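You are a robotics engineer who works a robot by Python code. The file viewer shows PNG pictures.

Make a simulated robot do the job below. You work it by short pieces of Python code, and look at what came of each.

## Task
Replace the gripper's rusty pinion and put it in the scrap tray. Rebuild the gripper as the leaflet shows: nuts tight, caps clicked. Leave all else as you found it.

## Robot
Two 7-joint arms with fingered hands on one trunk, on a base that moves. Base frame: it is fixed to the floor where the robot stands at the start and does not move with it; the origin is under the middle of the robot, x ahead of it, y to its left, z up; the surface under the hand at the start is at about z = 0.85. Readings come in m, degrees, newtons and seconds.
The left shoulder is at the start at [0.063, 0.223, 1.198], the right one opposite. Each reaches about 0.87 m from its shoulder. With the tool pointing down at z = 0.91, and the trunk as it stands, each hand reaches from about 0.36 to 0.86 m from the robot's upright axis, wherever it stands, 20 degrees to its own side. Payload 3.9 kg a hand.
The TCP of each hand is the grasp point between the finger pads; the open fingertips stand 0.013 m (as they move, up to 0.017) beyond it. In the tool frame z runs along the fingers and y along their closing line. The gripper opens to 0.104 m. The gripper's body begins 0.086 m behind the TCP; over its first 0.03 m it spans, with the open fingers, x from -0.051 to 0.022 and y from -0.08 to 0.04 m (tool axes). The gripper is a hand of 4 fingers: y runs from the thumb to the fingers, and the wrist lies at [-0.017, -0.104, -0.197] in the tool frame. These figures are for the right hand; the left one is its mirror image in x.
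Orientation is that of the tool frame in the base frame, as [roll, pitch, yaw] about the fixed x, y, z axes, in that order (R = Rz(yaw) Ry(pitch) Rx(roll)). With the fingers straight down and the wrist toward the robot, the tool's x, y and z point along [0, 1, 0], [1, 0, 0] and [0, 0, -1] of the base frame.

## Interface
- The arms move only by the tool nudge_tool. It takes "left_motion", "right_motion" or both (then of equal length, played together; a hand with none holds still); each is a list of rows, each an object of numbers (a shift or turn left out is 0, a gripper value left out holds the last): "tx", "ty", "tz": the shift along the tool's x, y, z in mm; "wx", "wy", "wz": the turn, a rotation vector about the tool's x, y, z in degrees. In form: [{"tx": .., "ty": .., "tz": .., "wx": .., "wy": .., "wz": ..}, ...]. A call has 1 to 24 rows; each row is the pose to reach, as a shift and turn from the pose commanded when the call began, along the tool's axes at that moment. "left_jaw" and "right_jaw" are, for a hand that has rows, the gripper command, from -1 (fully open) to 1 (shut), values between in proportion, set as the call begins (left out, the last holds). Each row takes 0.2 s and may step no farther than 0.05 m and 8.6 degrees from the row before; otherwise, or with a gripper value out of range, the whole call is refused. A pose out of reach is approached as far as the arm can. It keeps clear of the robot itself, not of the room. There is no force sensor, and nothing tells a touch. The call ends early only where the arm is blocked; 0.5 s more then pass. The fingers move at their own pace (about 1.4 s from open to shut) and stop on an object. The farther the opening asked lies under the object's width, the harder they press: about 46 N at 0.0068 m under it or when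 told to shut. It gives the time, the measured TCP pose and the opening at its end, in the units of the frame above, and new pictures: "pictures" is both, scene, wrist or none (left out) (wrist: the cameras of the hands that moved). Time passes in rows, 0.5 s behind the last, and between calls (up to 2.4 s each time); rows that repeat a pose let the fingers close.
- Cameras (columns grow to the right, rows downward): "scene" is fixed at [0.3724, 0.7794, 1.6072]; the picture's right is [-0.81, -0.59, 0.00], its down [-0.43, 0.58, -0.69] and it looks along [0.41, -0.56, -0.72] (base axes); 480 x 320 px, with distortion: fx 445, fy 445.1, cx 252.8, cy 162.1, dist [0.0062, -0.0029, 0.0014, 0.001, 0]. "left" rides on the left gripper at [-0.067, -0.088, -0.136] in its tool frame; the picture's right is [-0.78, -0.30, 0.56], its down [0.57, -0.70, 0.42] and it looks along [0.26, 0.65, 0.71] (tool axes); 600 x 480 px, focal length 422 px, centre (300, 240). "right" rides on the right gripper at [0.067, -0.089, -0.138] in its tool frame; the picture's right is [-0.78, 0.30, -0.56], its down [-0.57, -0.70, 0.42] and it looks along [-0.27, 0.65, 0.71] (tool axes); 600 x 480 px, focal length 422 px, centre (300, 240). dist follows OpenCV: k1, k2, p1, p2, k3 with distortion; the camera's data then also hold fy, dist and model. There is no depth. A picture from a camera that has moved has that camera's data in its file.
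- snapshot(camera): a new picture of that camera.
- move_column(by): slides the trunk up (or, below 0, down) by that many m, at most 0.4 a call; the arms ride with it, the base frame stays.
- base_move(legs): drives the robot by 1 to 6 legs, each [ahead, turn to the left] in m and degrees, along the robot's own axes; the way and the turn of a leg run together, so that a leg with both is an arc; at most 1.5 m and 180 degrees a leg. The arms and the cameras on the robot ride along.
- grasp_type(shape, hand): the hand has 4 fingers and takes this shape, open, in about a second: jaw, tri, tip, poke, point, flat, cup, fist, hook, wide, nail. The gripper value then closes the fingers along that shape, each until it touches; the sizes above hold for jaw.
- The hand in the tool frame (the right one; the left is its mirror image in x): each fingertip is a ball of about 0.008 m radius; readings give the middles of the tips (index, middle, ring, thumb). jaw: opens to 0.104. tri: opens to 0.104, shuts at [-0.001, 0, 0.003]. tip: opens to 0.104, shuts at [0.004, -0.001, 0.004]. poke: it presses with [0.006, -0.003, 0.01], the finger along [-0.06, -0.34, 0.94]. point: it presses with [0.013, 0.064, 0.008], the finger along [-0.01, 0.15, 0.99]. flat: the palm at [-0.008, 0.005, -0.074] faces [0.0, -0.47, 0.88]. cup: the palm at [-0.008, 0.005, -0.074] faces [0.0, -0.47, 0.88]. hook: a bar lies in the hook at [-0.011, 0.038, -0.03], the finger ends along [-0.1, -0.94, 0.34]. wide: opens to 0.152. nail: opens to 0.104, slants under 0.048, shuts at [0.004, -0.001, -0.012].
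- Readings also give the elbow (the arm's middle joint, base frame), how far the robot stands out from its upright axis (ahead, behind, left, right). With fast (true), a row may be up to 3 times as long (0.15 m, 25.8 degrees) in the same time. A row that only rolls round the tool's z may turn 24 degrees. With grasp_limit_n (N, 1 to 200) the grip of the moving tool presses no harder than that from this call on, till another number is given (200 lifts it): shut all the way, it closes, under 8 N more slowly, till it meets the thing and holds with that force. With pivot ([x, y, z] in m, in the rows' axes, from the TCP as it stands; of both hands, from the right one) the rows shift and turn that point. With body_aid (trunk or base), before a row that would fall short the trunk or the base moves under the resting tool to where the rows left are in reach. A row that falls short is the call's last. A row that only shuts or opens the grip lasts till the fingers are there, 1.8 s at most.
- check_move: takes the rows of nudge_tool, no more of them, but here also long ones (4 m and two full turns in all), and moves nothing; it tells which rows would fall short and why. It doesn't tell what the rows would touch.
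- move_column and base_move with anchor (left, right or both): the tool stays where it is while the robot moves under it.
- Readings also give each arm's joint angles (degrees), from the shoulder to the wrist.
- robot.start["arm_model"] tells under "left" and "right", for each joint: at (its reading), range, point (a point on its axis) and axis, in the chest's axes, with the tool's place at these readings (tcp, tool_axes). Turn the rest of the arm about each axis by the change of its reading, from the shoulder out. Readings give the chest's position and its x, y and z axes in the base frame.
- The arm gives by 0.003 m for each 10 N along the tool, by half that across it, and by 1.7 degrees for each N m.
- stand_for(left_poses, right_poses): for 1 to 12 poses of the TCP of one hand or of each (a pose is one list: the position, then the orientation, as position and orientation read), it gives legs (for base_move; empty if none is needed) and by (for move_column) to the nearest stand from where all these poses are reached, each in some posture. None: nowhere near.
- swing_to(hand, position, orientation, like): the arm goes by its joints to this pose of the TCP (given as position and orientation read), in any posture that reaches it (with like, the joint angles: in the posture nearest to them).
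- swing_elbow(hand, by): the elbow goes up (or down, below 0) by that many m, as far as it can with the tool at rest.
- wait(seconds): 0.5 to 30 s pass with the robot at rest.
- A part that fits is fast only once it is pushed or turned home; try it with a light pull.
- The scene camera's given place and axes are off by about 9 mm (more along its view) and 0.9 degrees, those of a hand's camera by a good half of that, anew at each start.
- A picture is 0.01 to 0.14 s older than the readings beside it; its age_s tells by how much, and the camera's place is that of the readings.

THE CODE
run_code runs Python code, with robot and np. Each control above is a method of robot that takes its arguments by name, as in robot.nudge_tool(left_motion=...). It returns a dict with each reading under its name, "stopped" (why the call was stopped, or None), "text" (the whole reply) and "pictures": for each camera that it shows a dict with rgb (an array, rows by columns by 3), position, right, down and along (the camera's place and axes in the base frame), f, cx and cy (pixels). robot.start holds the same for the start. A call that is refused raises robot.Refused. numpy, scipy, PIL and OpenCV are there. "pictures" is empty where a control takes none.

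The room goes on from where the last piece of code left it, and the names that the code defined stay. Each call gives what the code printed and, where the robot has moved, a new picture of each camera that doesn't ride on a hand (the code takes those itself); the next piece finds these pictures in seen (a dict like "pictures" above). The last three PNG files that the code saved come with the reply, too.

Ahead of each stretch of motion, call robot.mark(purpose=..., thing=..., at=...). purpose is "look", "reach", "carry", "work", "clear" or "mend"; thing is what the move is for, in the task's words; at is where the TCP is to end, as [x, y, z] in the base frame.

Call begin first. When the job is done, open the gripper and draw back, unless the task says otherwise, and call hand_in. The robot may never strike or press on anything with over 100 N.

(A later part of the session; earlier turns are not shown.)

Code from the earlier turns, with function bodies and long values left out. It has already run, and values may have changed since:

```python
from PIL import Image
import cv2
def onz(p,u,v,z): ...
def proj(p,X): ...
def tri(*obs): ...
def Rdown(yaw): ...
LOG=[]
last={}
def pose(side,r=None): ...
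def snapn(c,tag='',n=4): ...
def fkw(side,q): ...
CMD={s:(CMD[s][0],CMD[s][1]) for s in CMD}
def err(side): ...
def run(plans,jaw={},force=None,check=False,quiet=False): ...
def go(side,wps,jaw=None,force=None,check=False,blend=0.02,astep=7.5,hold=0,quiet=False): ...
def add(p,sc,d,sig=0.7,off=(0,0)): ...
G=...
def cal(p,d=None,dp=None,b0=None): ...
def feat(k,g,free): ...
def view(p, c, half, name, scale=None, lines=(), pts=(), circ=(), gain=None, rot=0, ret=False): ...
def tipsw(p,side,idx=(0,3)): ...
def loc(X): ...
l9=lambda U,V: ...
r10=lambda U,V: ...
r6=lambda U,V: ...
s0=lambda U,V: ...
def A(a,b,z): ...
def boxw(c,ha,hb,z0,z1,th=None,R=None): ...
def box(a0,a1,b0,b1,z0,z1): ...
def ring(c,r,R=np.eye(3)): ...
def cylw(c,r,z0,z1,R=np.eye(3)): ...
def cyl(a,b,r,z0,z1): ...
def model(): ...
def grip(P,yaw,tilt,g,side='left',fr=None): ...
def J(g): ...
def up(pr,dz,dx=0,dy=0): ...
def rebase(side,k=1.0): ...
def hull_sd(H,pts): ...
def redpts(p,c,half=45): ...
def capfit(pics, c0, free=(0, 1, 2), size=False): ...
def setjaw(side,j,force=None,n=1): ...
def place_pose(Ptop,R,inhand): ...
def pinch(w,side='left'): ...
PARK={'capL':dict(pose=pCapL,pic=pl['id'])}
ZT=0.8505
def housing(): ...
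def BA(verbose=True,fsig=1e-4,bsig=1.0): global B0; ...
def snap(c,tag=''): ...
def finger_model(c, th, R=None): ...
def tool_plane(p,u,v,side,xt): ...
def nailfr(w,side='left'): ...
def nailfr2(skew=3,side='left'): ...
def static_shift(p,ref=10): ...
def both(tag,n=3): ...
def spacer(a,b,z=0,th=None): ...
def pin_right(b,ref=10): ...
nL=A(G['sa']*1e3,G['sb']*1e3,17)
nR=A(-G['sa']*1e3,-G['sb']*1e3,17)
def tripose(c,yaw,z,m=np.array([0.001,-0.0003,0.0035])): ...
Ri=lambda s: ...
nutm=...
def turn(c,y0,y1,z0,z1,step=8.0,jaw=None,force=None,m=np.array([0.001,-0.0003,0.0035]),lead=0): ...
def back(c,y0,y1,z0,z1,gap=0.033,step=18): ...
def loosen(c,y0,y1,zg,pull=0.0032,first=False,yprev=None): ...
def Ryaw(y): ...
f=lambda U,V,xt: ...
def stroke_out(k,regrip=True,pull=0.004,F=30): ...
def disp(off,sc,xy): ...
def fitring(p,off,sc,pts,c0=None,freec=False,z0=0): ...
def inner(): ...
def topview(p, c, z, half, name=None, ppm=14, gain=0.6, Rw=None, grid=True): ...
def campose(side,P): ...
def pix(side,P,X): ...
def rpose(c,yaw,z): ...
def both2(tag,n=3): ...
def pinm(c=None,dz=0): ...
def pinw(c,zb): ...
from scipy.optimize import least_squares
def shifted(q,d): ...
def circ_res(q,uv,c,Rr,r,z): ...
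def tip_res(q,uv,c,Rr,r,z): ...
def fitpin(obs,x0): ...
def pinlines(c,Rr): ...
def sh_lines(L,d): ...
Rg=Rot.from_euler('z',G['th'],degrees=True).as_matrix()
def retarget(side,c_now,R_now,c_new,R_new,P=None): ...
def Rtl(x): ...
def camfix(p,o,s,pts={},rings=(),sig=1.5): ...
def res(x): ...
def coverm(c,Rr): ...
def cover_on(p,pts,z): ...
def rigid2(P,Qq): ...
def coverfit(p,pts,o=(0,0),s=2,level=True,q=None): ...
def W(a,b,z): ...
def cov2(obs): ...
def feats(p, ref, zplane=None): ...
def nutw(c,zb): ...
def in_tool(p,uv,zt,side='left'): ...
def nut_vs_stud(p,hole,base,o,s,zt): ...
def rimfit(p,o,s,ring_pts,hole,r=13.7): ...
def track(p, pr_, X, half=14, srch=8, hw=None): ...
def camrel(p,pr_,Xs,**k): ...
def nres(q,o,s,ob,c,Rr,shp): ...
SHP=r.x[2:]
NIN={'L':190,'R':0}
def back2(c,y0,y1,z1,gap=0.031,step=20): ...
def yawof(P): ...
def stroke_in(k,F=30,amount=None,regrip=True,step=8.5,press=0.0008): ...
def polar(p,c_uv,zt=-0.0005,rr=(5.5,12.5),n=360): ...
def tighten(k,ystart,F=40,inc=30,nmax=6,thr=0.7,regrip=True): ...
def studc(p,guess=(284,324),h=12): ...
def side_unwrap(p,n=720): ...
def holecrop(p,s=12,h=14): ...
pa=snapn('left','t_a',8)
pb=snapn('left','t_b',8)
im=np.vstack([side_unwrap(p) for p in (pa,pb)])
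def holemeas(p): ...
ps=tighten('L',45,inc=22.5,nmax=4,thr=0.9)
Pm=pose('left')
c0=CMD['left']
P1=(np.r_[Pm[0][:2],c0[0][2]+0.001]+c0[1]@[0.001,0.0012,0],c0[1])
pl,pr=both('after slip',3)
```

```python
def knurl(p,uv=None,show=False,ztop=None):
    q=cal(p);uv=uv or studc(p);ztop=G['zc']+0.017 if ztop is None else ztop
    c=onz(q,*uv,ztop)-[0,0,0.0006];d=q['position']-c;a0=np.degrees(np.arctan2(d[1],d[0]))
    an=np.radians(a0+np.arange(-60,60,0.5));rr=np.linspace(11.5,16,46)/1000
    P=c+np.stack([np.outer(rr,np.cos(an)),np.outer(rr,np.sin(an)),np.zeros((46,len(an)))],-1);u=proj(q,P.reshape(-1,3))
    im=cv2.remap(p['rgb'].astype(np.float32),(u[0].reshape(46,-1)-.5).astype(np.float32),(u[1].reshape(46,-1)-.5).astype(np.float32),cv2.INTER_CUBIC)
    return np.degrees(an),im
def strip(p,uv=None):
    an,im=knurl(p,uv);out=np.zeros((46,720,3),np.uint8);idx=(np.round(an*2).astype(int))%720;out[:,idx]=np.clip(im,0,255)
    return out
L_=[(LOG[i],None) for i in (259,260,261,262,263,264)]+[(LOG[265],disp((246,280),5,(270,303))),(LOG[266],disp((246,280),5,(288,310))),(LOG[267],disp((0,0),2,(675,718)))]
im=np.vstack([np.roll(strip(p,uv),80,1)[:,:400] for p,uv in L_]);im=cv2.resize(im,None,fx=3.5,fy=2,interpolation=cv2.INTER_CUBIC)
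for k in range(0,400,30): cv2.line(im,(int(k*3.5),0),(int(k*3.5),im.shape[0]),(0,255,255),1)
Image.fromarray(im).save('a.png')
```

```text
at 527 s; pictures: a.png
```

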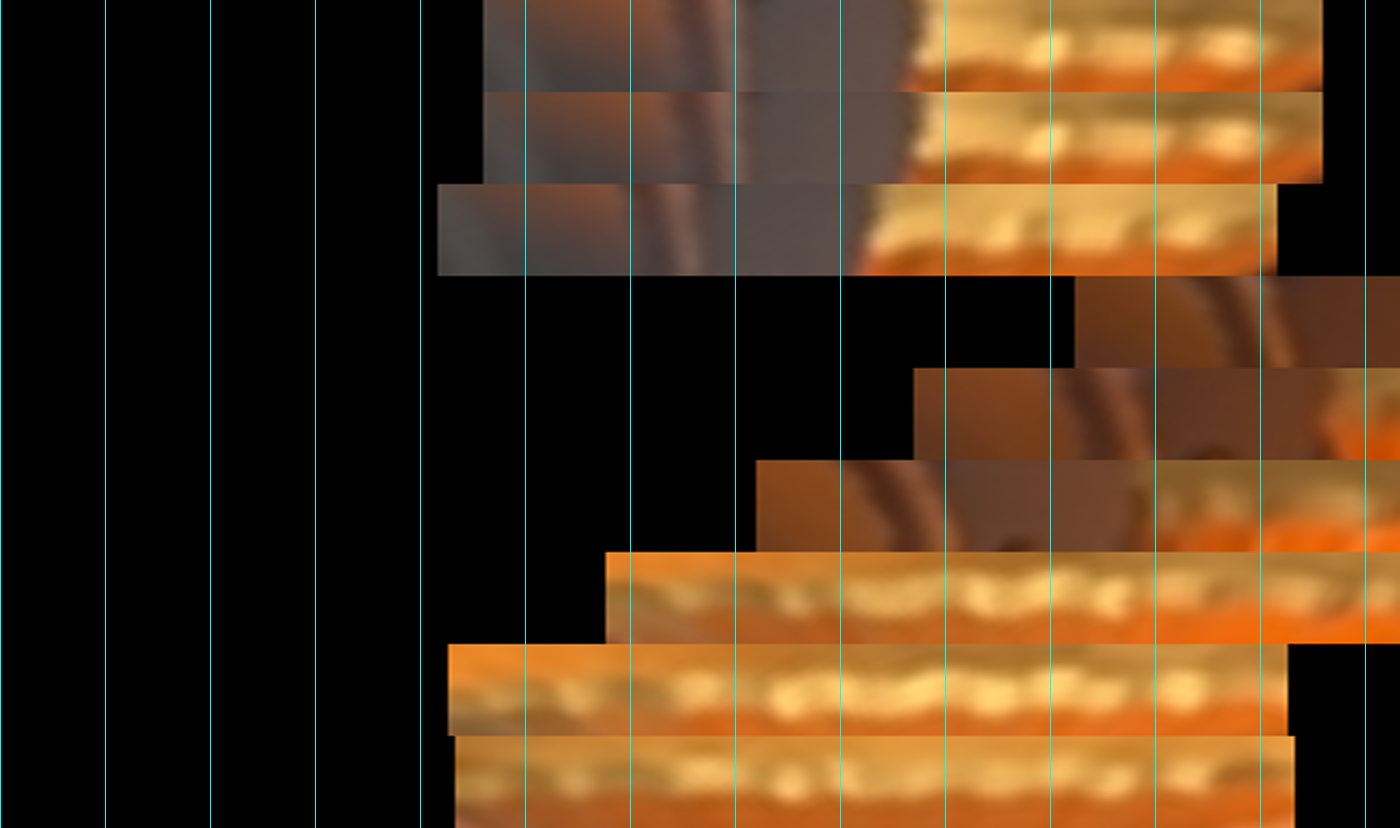

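```python
c0=CMD['left']
gn=tripose(PARK['nutR']['c'][:2],95,ZT+0.012,np.array([0.001,0.0012,0.0035]));gn=up(gn,0,0.001,-0.0005);print(gn[0])
wps=[(*up(c0,0.025),0.015,0.015),(np.array([0.70,0.53,1.015]),Rdown(20),0.03),(np.array([0.625,0.583,0.98]),Rdown(88),0.03,0.03),(*up(gn,0.06),0.025,0.01),(*up(gn,0.026),0.012)]
go('left',wps,check=True,blend=0.03,astep=8.4)
robot.mark(purpose='reach',thing='thumb nut',at=gn[0].tolist())
go('left',wps,blend=0.03,jaw=J(0.037),force=20,astep=8.4)
pl=snapn('left','nutR above2',4)
print(last['left_fingertips'])
view(pl,(320,330),100,'a.png',scale=5,lines=nutw(PARK['nutR']['c'],ZT),circ=tipsw(pl,'left',(0,1,3)))
```

```text
[0.6146 0.5856 0.866 ]
[23] every row is in reach
left fingertips at the last pose, as now bent (base frame): [[0.615, 0.58, 0.89], [0.619, 0.598, 0.887], [0.607, 0.616, 0.956], [0.615, 0.591, 0.893]]
t 531.7 left [0.6118, 0.5862, 0.8911] [-179.9, 0.0, 95.1] gap 0.0345 err mm [-2.8  0.6 -0.9] deg [-0.   0.1  0.1] q [52, 109, -94, 132, 21, -31, 88]
[[-0.0089, 0.0268, 0.0038], [0.0108, 0.0265, 0.0032], [0.0301, -0.0076, -0.0543], [0.0002, -0.0272, 0.0032]]
a.png id 269 off (220, 230) scale 5
at 532 s; pictures: scene, a.png
```

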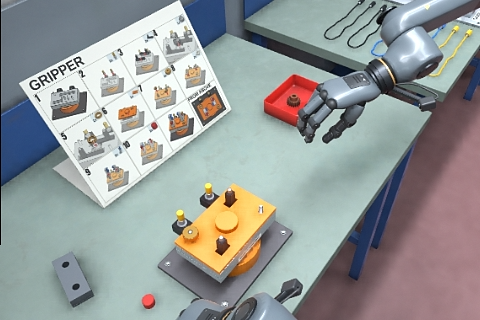

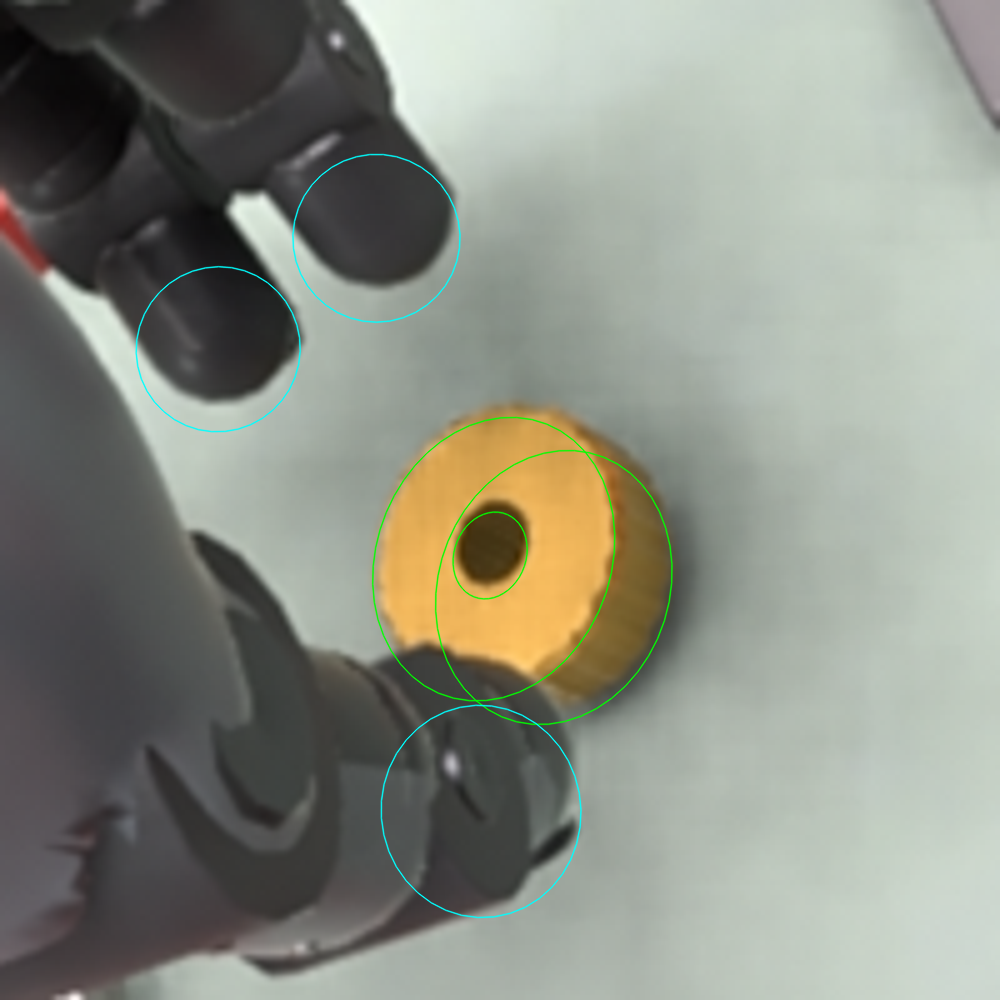

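```python
gn=up(gn,0,-0.0003,0.0009)
go('left',[(*gn,0.007)])
p0=snapn('left','nutR open2',3)
view(p0,(295,325),60,'a.png',scale=8,circ=tipsw(p0,'left',(0,1,3)),pts=[pose('left')[0]+pose('left')[1]@[0.001,0.0012,-0.0005]])
```

```text
t 533.1 left [0.6134, 0.5861, 0.8655] [-179.9, 0.1, 95.1] gap 0.0345 err mm [-0.9 -0.4 -0.5] deg [-0.1  0.1  0.1] q [50, 106, -95, 129, 14, -30, 93]
a.png id 270 off (235, 265) scale 8
at 533 s; pictures: scene, a.png
```

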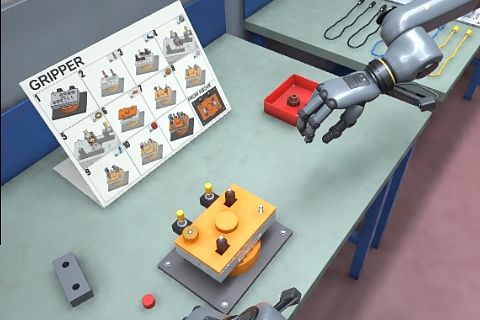

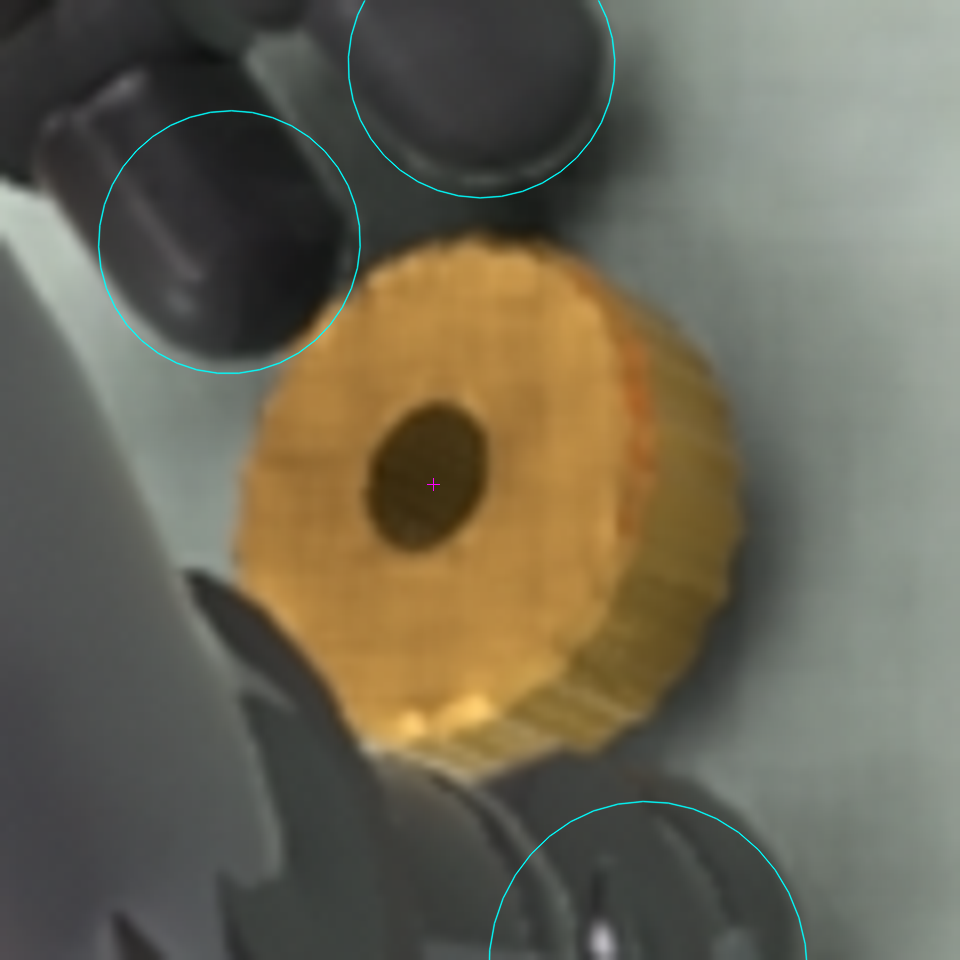

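```python
setjaw('left',1,force=20,n=3)
p1=snapn('left','nutR closed2',2)
robot.mark(purpose='carry',thing='thumb nut',at=(nR+[0,0,0.005]).tolist())
go('left',[(*up(gn,0.006),0.003),(*up(gn,0.025),0.01)],blend=0.001)
p2=snapn('left','nutR lifted2',3)
def darkc(p,guess=(286,326),h=16):
    x0,y0=int(guess[0]-h),int(guess[1]-h);g=p['rgb'][y0:y0+2*h,x0:x0+2*h].astype(float)[...,0]
    thr=0.5*(np.percentile(g,5)+np.median(g));m=(g<thr).astype(np.uint8);n,lab,st,ce=cv2.connectedComponentsWithStats(m)
    k=1+np.argmin([np.linalg.norm(ce[i]-h)+(1000 if st[i,4]<80 else 0) for i in range(1,n)]);return ce[k]+[x0+.5,y0+.5],st[k,4]
for p in (p0,p1,p2): uv,ar=darkc(p);print(uv.round(1),ar,(in_tool(p,uv,-0.0008)*1e3).round(1))
print(last['left_fingertips'])
Image.fromarray(np.hstack([view(p,(295,325),60,'',scale=4,ret=True) for p in (p0,p1,p2)])).save('a.png')
```

```text
t 534.6 left [0.6134, 0.5863, 0.8655] [-179.9, 0.0, 95.1] gap 0.0196 err mm [-0.9 -0.2 -0.5] deg [-0.   0.1  0.1] q [49, 106, -95, 129, 14, -30, 93]
  tips [-0.0085, 0.0181, 0.0038] [-0.0002, -0.0186, 0.0017]
t 536.0 left [0.6148, 0.5877, 0.8915] [-179.9, 0.0, 95.1] gap 0.0195 err mm [0.5 1.2 0.5] deg [-0.   0.1  0.1] q [51, 109, -93, 132, 21, -30, 88]
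[288.5 324.8] 216 [ 1.1  1.6 -0.8]
[287.  322.6] 210 [ 1.3  2.9 -0.8]
[286.1 322.7] 198 [ 0.7  2.2 -0.8]
[[-0.0085, 0.0181, 0.0038], [0.0106, 0.0197, 0.0038], [0.0298, -0.0051, -0.0643], [0.0008, -0.0172, 0.0018]]
 id 270 off (235, 265) scale 4
 id 271 off (235, 265) scale 4
 id 272 off (235, 265) scale 4
at 536 s; pictures: scene, a.png
```

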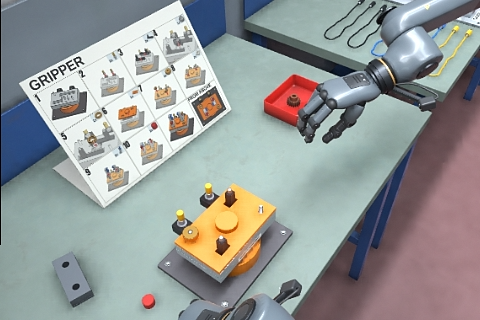

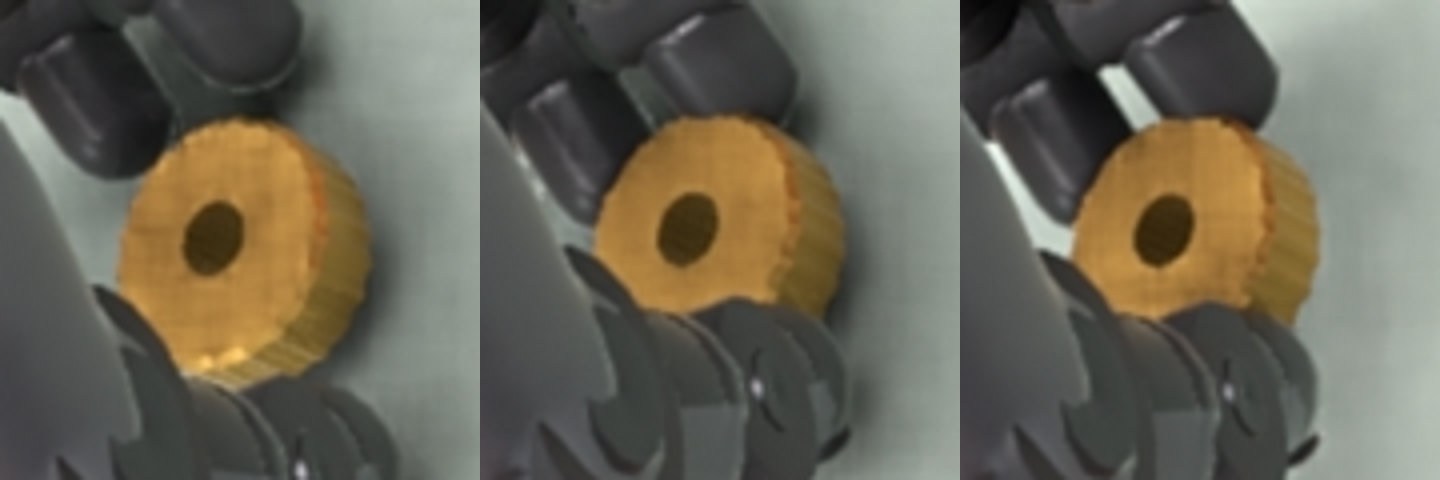

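```python
MN=np.array([0.001,0.0025,0.0035])
hv=tripose(nR[:2],98,G['zc']+0.021+0.0125,MN);print(hv[0])
wps=[(np.array([0.62,0.575,1.0]),Rdown(95),0.025,0.03),(np.array([0.655,0.43,1.01]),Rdown(96),0.03),(*up(hv,0.022),0.02,0.012),(*hv,0.006)]
go('left',wps,blend=0.03)
pl,pr=both('nutR hover',6)
print(last['left_fingertips'])
view(pl,(305,335),60,'a.png',scale=8,gain=0.8)
view(pr,nR+[0,0,0.008],40,'b.png',scale=12,gain=0.7)
```

```text
[0.6743 0.3562 0.9777]
t 539.8 left [0.6738, 0.3559, 0.9786] [180.0, 0.0, 98.3] gap 0.0196 err mm [-0.5 -0.3  0.9] deg [-0.   0.   0.3] q [60, 71, -71, 135, 40, -79, 91]
[[-0.0085, 0.0181, 0.0038], [0.0114, 0.0179, 0.0037], [0.0307, -0.0038, -0.0638], [0.0008, -0.0172, 0.0018]]
a.png id 273 off (245, 275) scale 8
b.png id 274 off (133, 196) scale 12
at 540 s; pictures: scene, a.png, b.png
```

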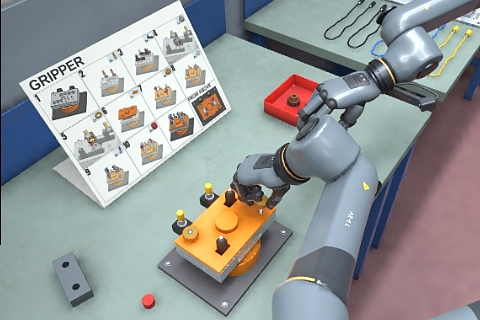

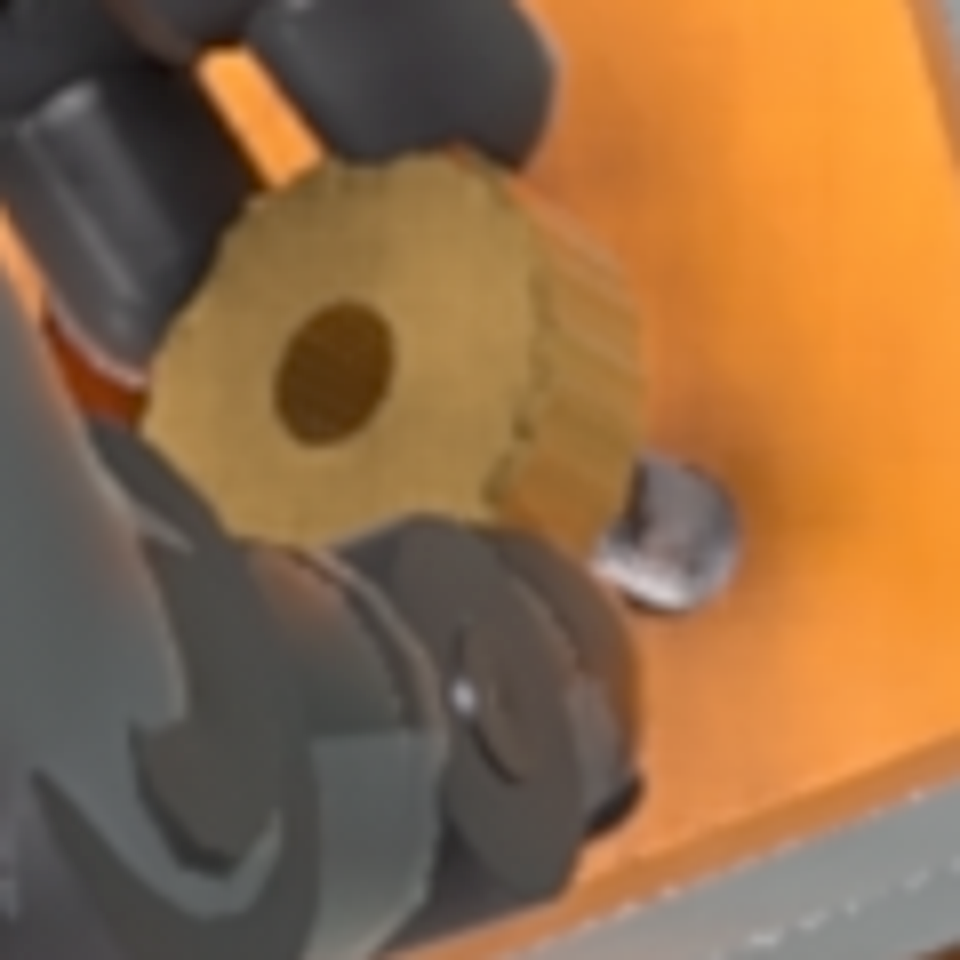

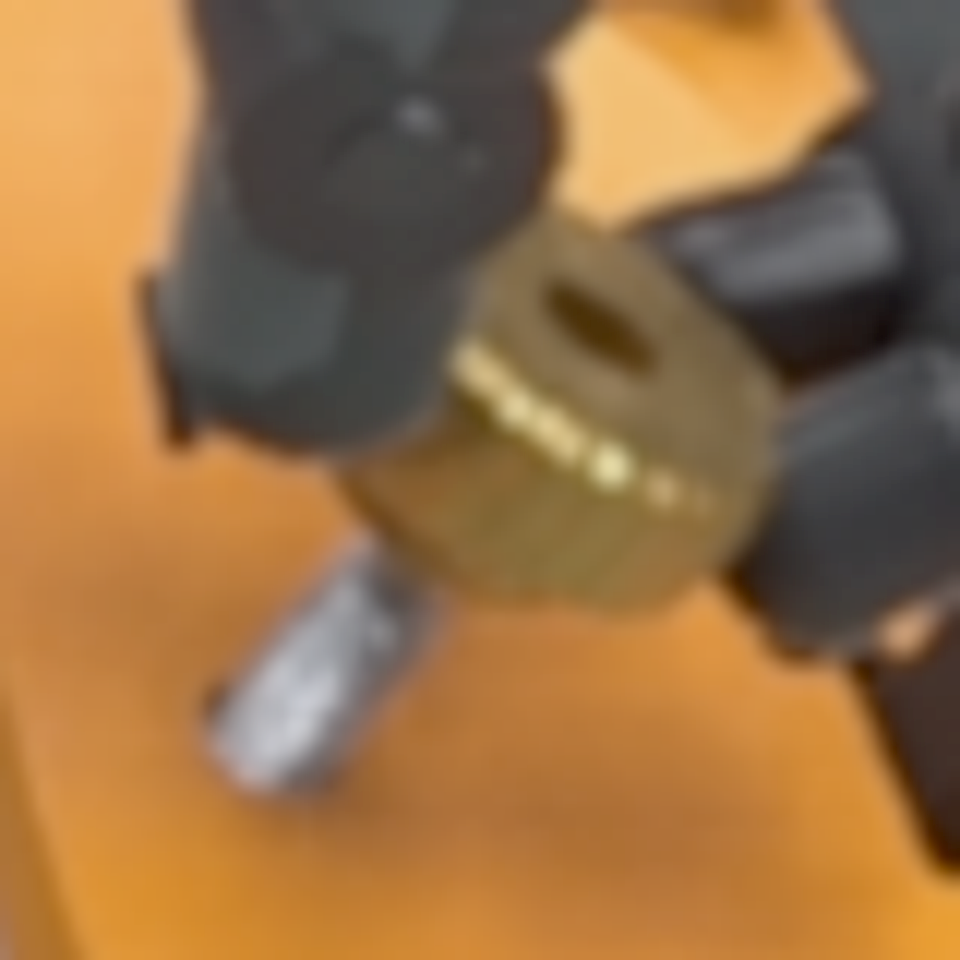

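```python
S0=A(-33.7,-60,0)
def pinned(p,uv,X):
    q=cal(p);d=X-onz(q,*uv,X[2]);print('pin',p['id'],(d*1e3).round(2));return shifted(q,d*1e3),d*1e3
qa,da=pinned(pl,disp((245,275),8,(680,537)),S0);qb,db=pinned(pr,disp((133,196),12,(266,750)),S0)
X,e=tri((qa,*disp((245,275),8,(335,373))),(qb,*disp((133,196),12,(602,328))));print(loc(X),e)
for z in (37,38,39): print(z,loc(onz(qa,*disp((245,275),8,(335,373)),G['zc']+z/1000)),loc(onz(qb,*disp((133,196),12,(602,328)),G['zc']+z/1000)))
nL_={'h':[(275,400),(295,335),(345,302),(385,315),(395,365),(370,420),(320,447),(285,430)],'t':[(140,420),(165,335),(220,250),(320,165),(400,152),(460,152),(215,520)],'b':[(590,230),(635,310),(645,400),(630,490),(595,555)]}
nR_={'h':[(545,295),(570,283),(620,310),(657,355),(645,373),(590,350)],'t':[(550,205),(610,230),(690,295),(775,385),(775,460),(480,270)],'b':[(340,475),(400,540),(540,598),(620,612),(690,585)]}
r=least_squares(lambda v:nres(qa,(245,275),8,nL_,A(*v[:3]),Rtl(v[3:5]),SHP)+nres(qb,(133,196),12,nR_,A(*v[:3]),Rtl(v[3:5]),SHP),[-33,-60,38,0,0],loss='soft_l1');v=r.x
cN=A(*v[:3]);RN=Rtl(v[3:5]);print(v.round(2),np.sqrt(np.mean(r.fun**2)).round(2),'bottom',loc(cN+RN@[0,0,-0.0165]))
Ls=[ring(cN,SHP[0],RN),ring(cN+RN@[0,0,SHP[2]/1e3],SHP[1],RN),ring(cN+RN@[0,0,SHP[3]/1e3],SHP[1],RN)]+cyl(-33.7,-60,4,0,15)
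view(pl,(305,335),60,'a.png',scale=8,gain=0.8,lines=sh_lines(Ls,da))
view(pr,(173,236),40,'b.png',scale=12,gain=0.7,lines=sh_lines(Ls,db))
```

```text
pin 273 [-1.53 -0.79  0.  ]
pin 274 [-0.38 -0.5   0.  ]
[-33.2 -59.2  36.9] [0.0002, 0.0002]
37 [-33.4 -59.2  37. ] [-33.1 -59.4  37. ]
38 [-34.  -59.8  38. ] [-34.3 -60.9  38. ]
39 [-34.6 -60.4  39. ] [-35.4 -62.5  39. ]
[-33.19 -58.85  36.22   0.44  -1.05] 1.64 bottom [-32.9 -58.7  19.7]
a.png id 273 off (245, 275) scale 8
b.png id 274 off (133, 196) scale 12
at 540 s; pictures: a.png, b.png
```

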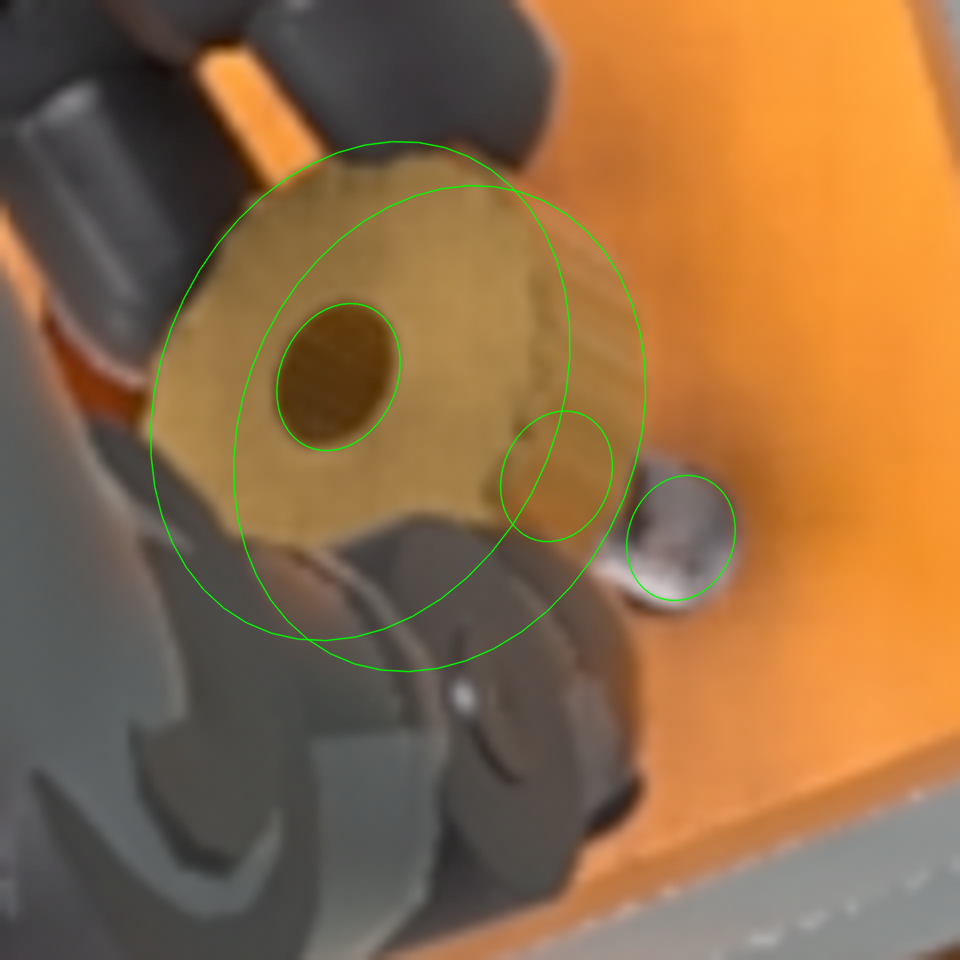

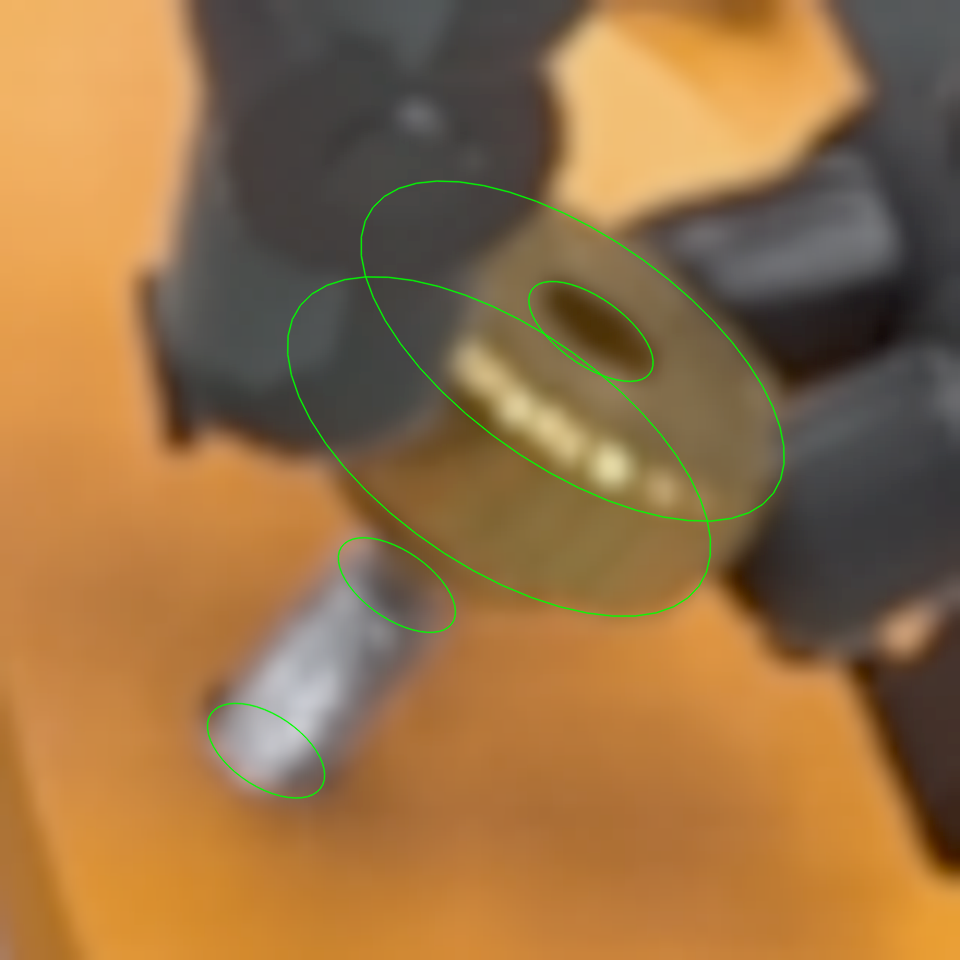

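```python
h2=up(hv,-0.0015,-0.0006,-0.0009)
go('left',[(*h2,0.002),(*up(h2,-0.0055),0.0012)],blend=0.0003)
pl,pr=both('nutR entering',4)
print(last['left_fingertips'])
view(pl,(305,335),60,'a.png',scale=8,gain=0.8)
view(pr,(173,236),40,'b.png',scale=12,gain=0.7,lines=sh_lines([ring(A(-33.7,-60,29.9),4.2)]+cyl(-33.7,-60,4,0,0),db))
```

```text
t 541.4 left [0.6738, 0.3573, 0.9725] [179.9, 0.1, 98.3] gap 0.0188 err mm [0.1 2.  1.8] deg [-0.1 -0.1  0.3] q [59, 71, -72, 134, 39, -79, 91]
observer shift [0.5409 0.6549] 0.9748531672362151
[[-0.0085, 0.0181, 0.0038], [0.0114, 0.0179, 0.0037], [0.0307, -0.0038, -0.0638], [0.0003, -0.0184, 0.0031]]
a.png id 275 off (245, 275) scale 8
b.png id 276 off (133, 196) scale 12
at 541 s; pictures: scene, a.png, b.png
```

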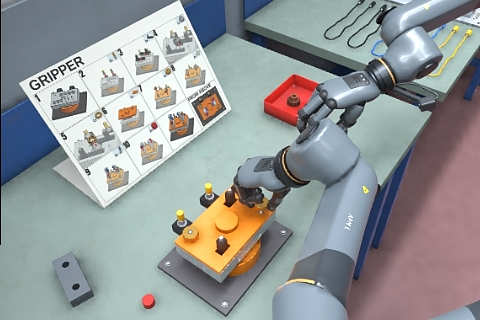

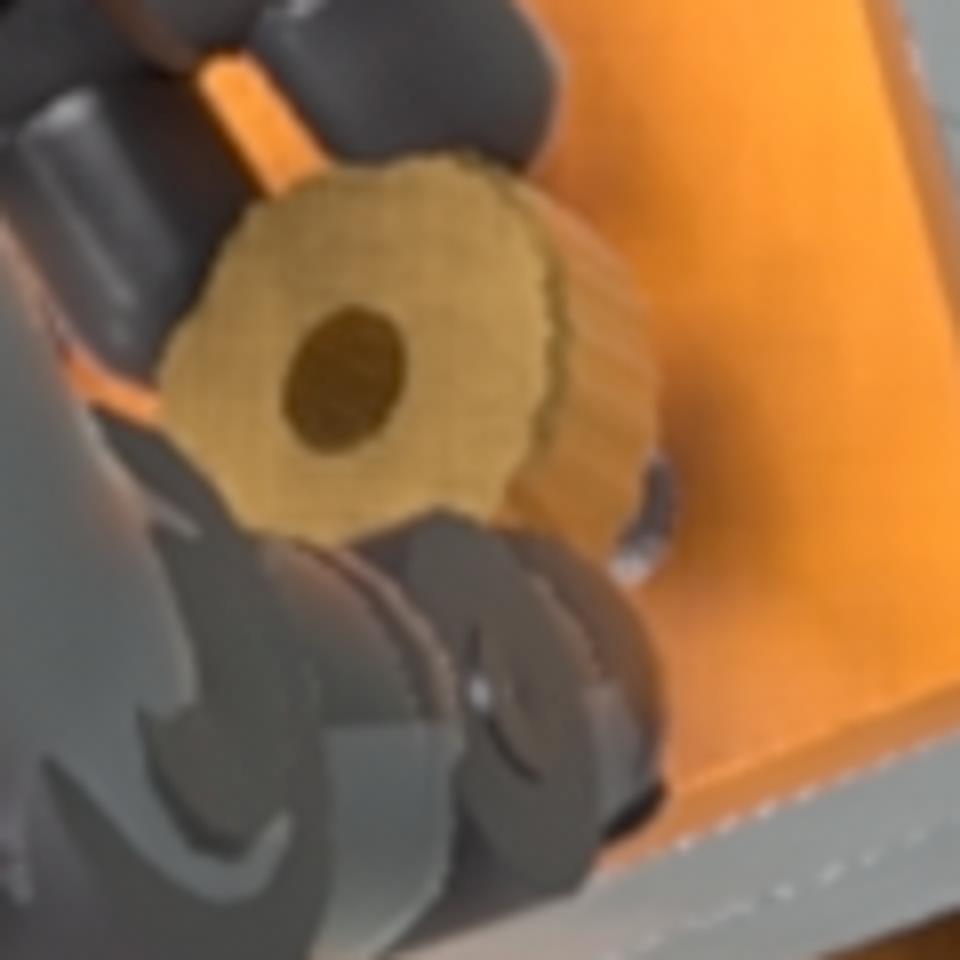

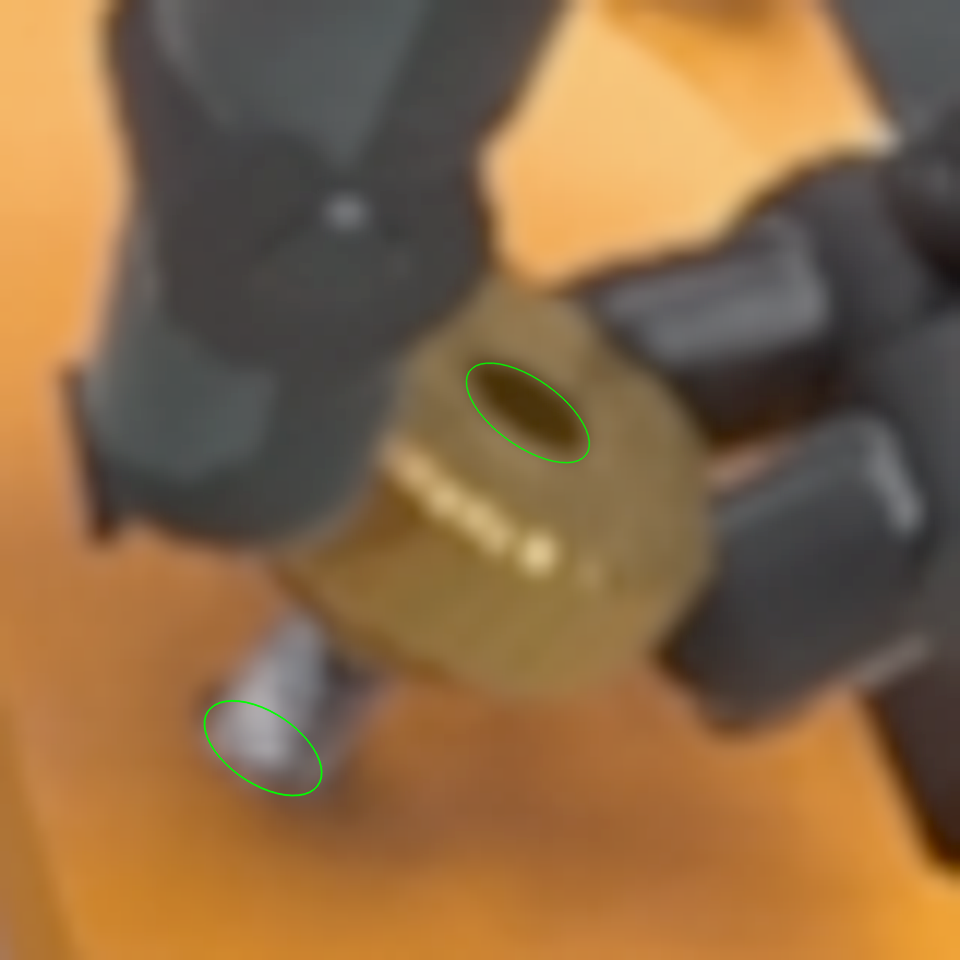

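```python
cR=np.r_[(h2[0]+h2[1]@MN)[:2],0];print(cR,nR)
go('left',[(*tripose(cR,98,0.9560,MN),0.002)])
p0=snapn('left','nutR on thread',3)
robot.mark(purpose='work',thing='thumb nut',at=[0.6767,0.3575,0.958])
turn(nR,98,-75,0.9558,0.9550,8.5,m=np.array([0.0014,0.0018,0.0035]));NIN['R']=173
pl,pr=both('nutR in1',3)
print(last['left_fingertips'])
Image.fromarray(np.hstack([view(p,(290,325),50,'',scale=6,ret=True) for p in (p0,pl)])).save('a.png')
view(pr,(173,246),40,'b.png',scale=12,gain=0.7,lines=nutm(nR,5)[:2])
```

```text
[0.6761 0.3566 0.    ] [0.6767 0.3575 0.9577]
t 543.1 left [0.6746, 0.356, 0.9632] [179.6, 0.1, 98.2] gap 0.0188 err mm [0.9 0.7 3.7] deg [-0.  -0.4  0.2] q [58, 70, -73, 134, 37, -78, 92]
t 547.9 left [0.6772, 0.3591, 0.9625] [-179.9, 0.0, -74.8] gap 0.0189 err mm [-0.8 -0.2  4. ] deg [ 0.  -0.1  0.2] q [74, 48, -67, 83, 120, -105, -112]
[[-0.0085, 0.0181, 0.0038], [0.0112, 0.018, 0.0019], [0.0307, -0.0038, -0.0638], [-0.0007, -0.0188, 0.0034]]
 id 277 off (240, 275) scale 6
 id 278 off (240, 275) scale 6
b.png id 279 off (133, 206) scale 12
at 548 s; pictures: scene, a.png, b.png
```

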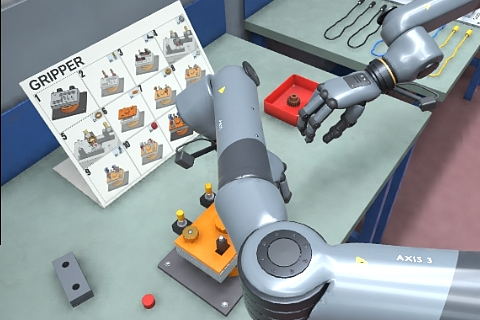

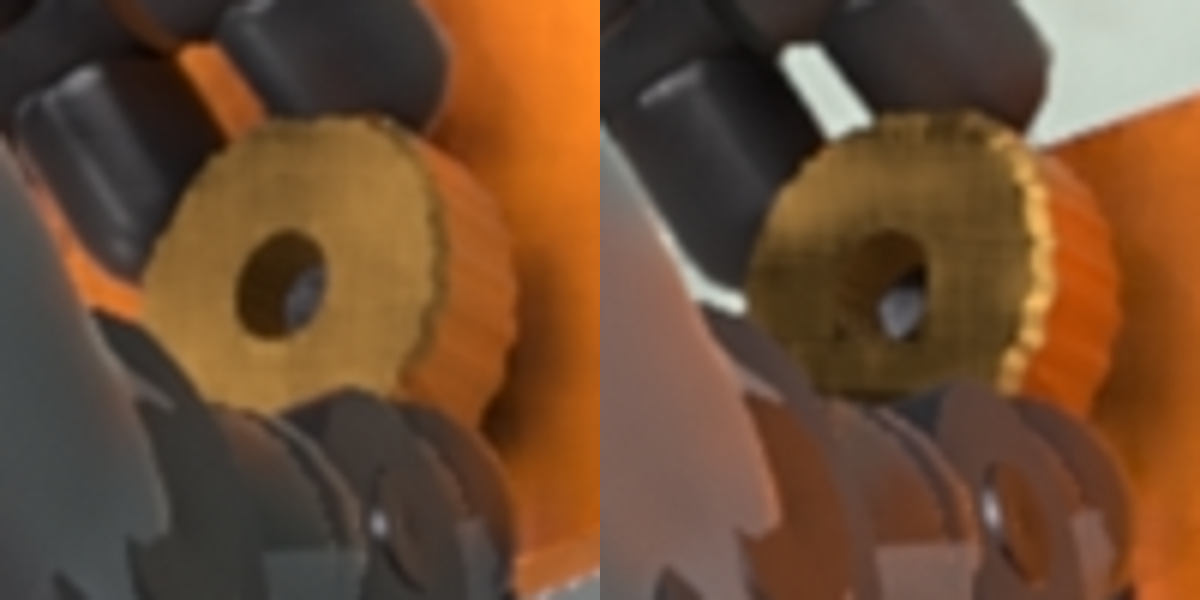

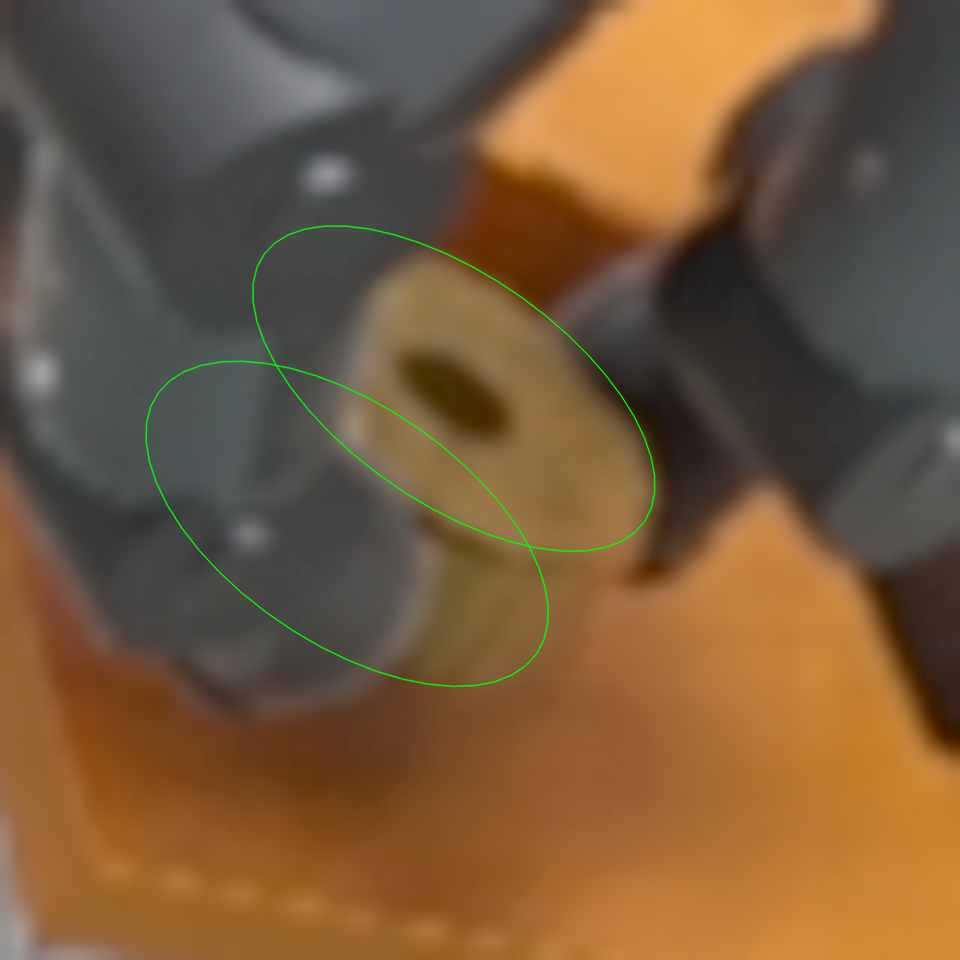

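```python
STR=[]
for i in range(3):
    out=stroke_in('R')
    if out is None or abs(err('left')[1][2])>0.7 or np.abs(err('left')[0]).max()>5: break
```

```text
t 556.7 left [0.6767, 0.3595, 0.9605] [179.8, -0.1, -75.2] gap 0.0174 err mm [-0.5  0.   0.8] deg [-0.1  0.2 -0.2] q [73, 47, -66, 83, 119, -105, -112]
 id 280 off (245, 280) scale 4
 id 281 off (245, 280) scale 4
 id 282 off (131, 213) scale 5
== deg 348 err [-0.5  0.   0.8] [-0.1  0.2 -0.2] gap 0.0174 [[-8.0, 17.9, 3.6], [10.9, 16.3, 2.6], [-1.1, -18.1, 2.7]]
t 567.2 left [0.6774, 0.3601, 0.9592] [179.7, 0.1, -75.0] gap 0.0168 err mm [0.2 0.6 0.2] deg [0.  0.3 0. ] q [73, 47, -66, 83, 119, -106, -112]
observer shift [0.4058 0.2341] 0.9765829922465169
 id 283 off (245, 280) scale 4
 id 284 off (245, 280) scale 4
 id 285 off (131, 213) scale 5
== deg 523 err [0.2 0.6 0.2] [0.  0.3 0. ] gap 0.0168 [[-8.7, 18.7, 4.3], [11.1, 18.4, 5.1], [0.5, -16.9, 2.4]]
t 577.6 left [0.6771, 0.359, 0.959] [180.0, -0.2, -75.1] gap 0.0211 err mm [-0.1 -0.5  0.7] deg [-0.2 -0.1 -0.1] q [71, 46, -63, 83, 117, -107, -111]
 id 286 off (245, 280) scale 4
 id 287 off (245, 280) scale 4
 id 288 off (131, 213) scale 5
== deg 698 err [-0.1 -0.5  0.7] [-0.2 -0.1 -0.1] gap 0.0211 [[-7.7, 17.0, 3.3], [10.8, 18.0, 2.6], [0.1, -18.7, 1.9]]
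at 578 s; pictures: scene, a.png
```

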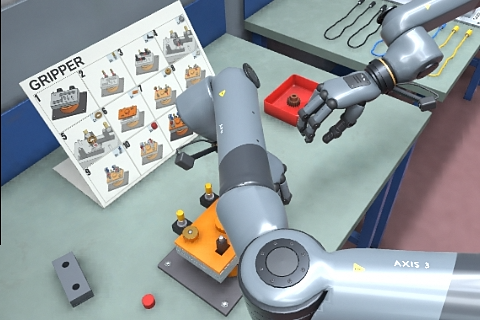

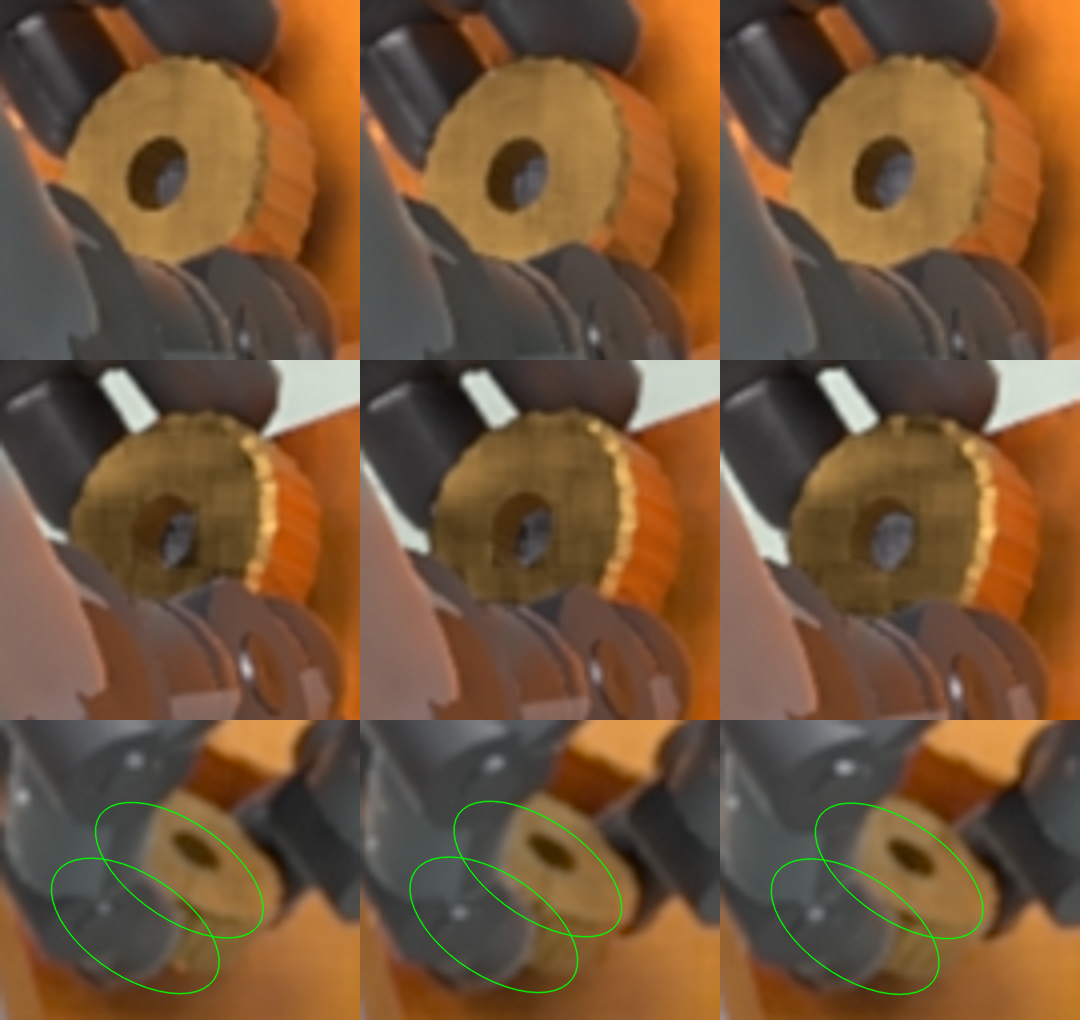

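```python
for i in range(3):
    out=stroke_in('R')
    if out is None or abs(err('left')[1][2])>0.7 or np.abs(err('left')[0]).max()>5: break
    for p in out[:2]:
        try: print('   hole',p['id'],round(holemeas(p)[0]@[0.92,0.39],2))
        except Exception as ex: print(ex)
def hc(p):
    try: return holecrop(p)
    except Exception: return view(p,(286,324),14,'',12,ret=True)
Image.fromarray(np.vstack([np.hstack([hc(LOG[i]) for i in (118,120,122)]+[hc(out[0])]),np.hstack([hc(LOG[i]) for i in (116,249,246)]+[hc(out[1])])])).save('b.png')
```

```text
t 586.9 left [0.6755, 0.3593, 0.9578] [-179.8, -0.1, -75.1] gap 0.0187 err mm [-1.7 -0.2  0.2] deg [-0.  -0.2 -0.1] q [70, 47, -62, 84, 116, -107, -110]
observer shift [0.4128 0.2303] 0.9746196176259854
 id 289 off (245, 280) scale 4
 id 290 off (245, 280) scale 4
 id 291 off (131, 213) scale 5
== deg 873 err [-1.7 -0.2  0.2] [-0.  -0.2 -0.1] gap 0.0187 [[-8.1, 17.2, 3.5], [10.0, 16.9, 4.1], [0.4, -18.5, 2.8]]
   hole 289 2.73
   hole 290 1.31
t 596.9 left [0.6751, 0.3614, 0.9585] [180.0, -0.2, -75.0] gap 0.0177 err mm [-2.1  1.9  1.6] deg [-0.2 -0.1  0. ] q [70, 47, -63, 84, 116, -107, -111]
observer shift [0.4205 0.5474] 0.9726583131060446
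 id 292 off (245, 280) scale 4
 id 293 off (245, 280) scale 4
 id 294 off (131, 213) scale 5
== deg 1048 err [-2.1  1.9  1.6] [-0.2 -0.1  0. ] gap 0.0177 [[-7.8, 18.1, 3.4], [10.3, 17.4, 3.3], [0.0, -18.1, 1.3]]
   hole 292 1.2
   hole 293 0.84
t 606.9 left [0.6765, 0.3595, 0.9571] [179.8, -0.1, -75.3] gap 0.018 err mm [-0.7  0.   0.9] deg [-0.1  0.2 -0.3] q [72, 47, -64, 83, 118, -106, -112]
observer shift [0.2036 0.5788] 0.9681963651168023
 id 295 off (245, 280) scale 4
 id 296 off (245, 280) scale 4
 id 297 off (131, 213) scale 5
== deg 1223 err [-0.7  0.   0.9] [-0.1  0.2 -0.3] gap 0.018 [[-8.0, 17.0, 4.2], [11.7, 17.1, 2.6], [-1.2, -18.2, 1.7]]
   hole 295 1.0
   hole 296 -0.01
 id 118 off (272, 311) scale 12
 id 120 off (271, 309) scale 12
 id 122 off (273, 310) scale 12
 id 295 off (272, 309) scale 12
 id 116 off (270, 309) scale 12
 id 249 off (267, 312) scale 12
 id 246 off (272, 310) scale 12
 id 296 off (273, 310) scale 12
at 607 s; pictures: scene, a.png, b.png
```

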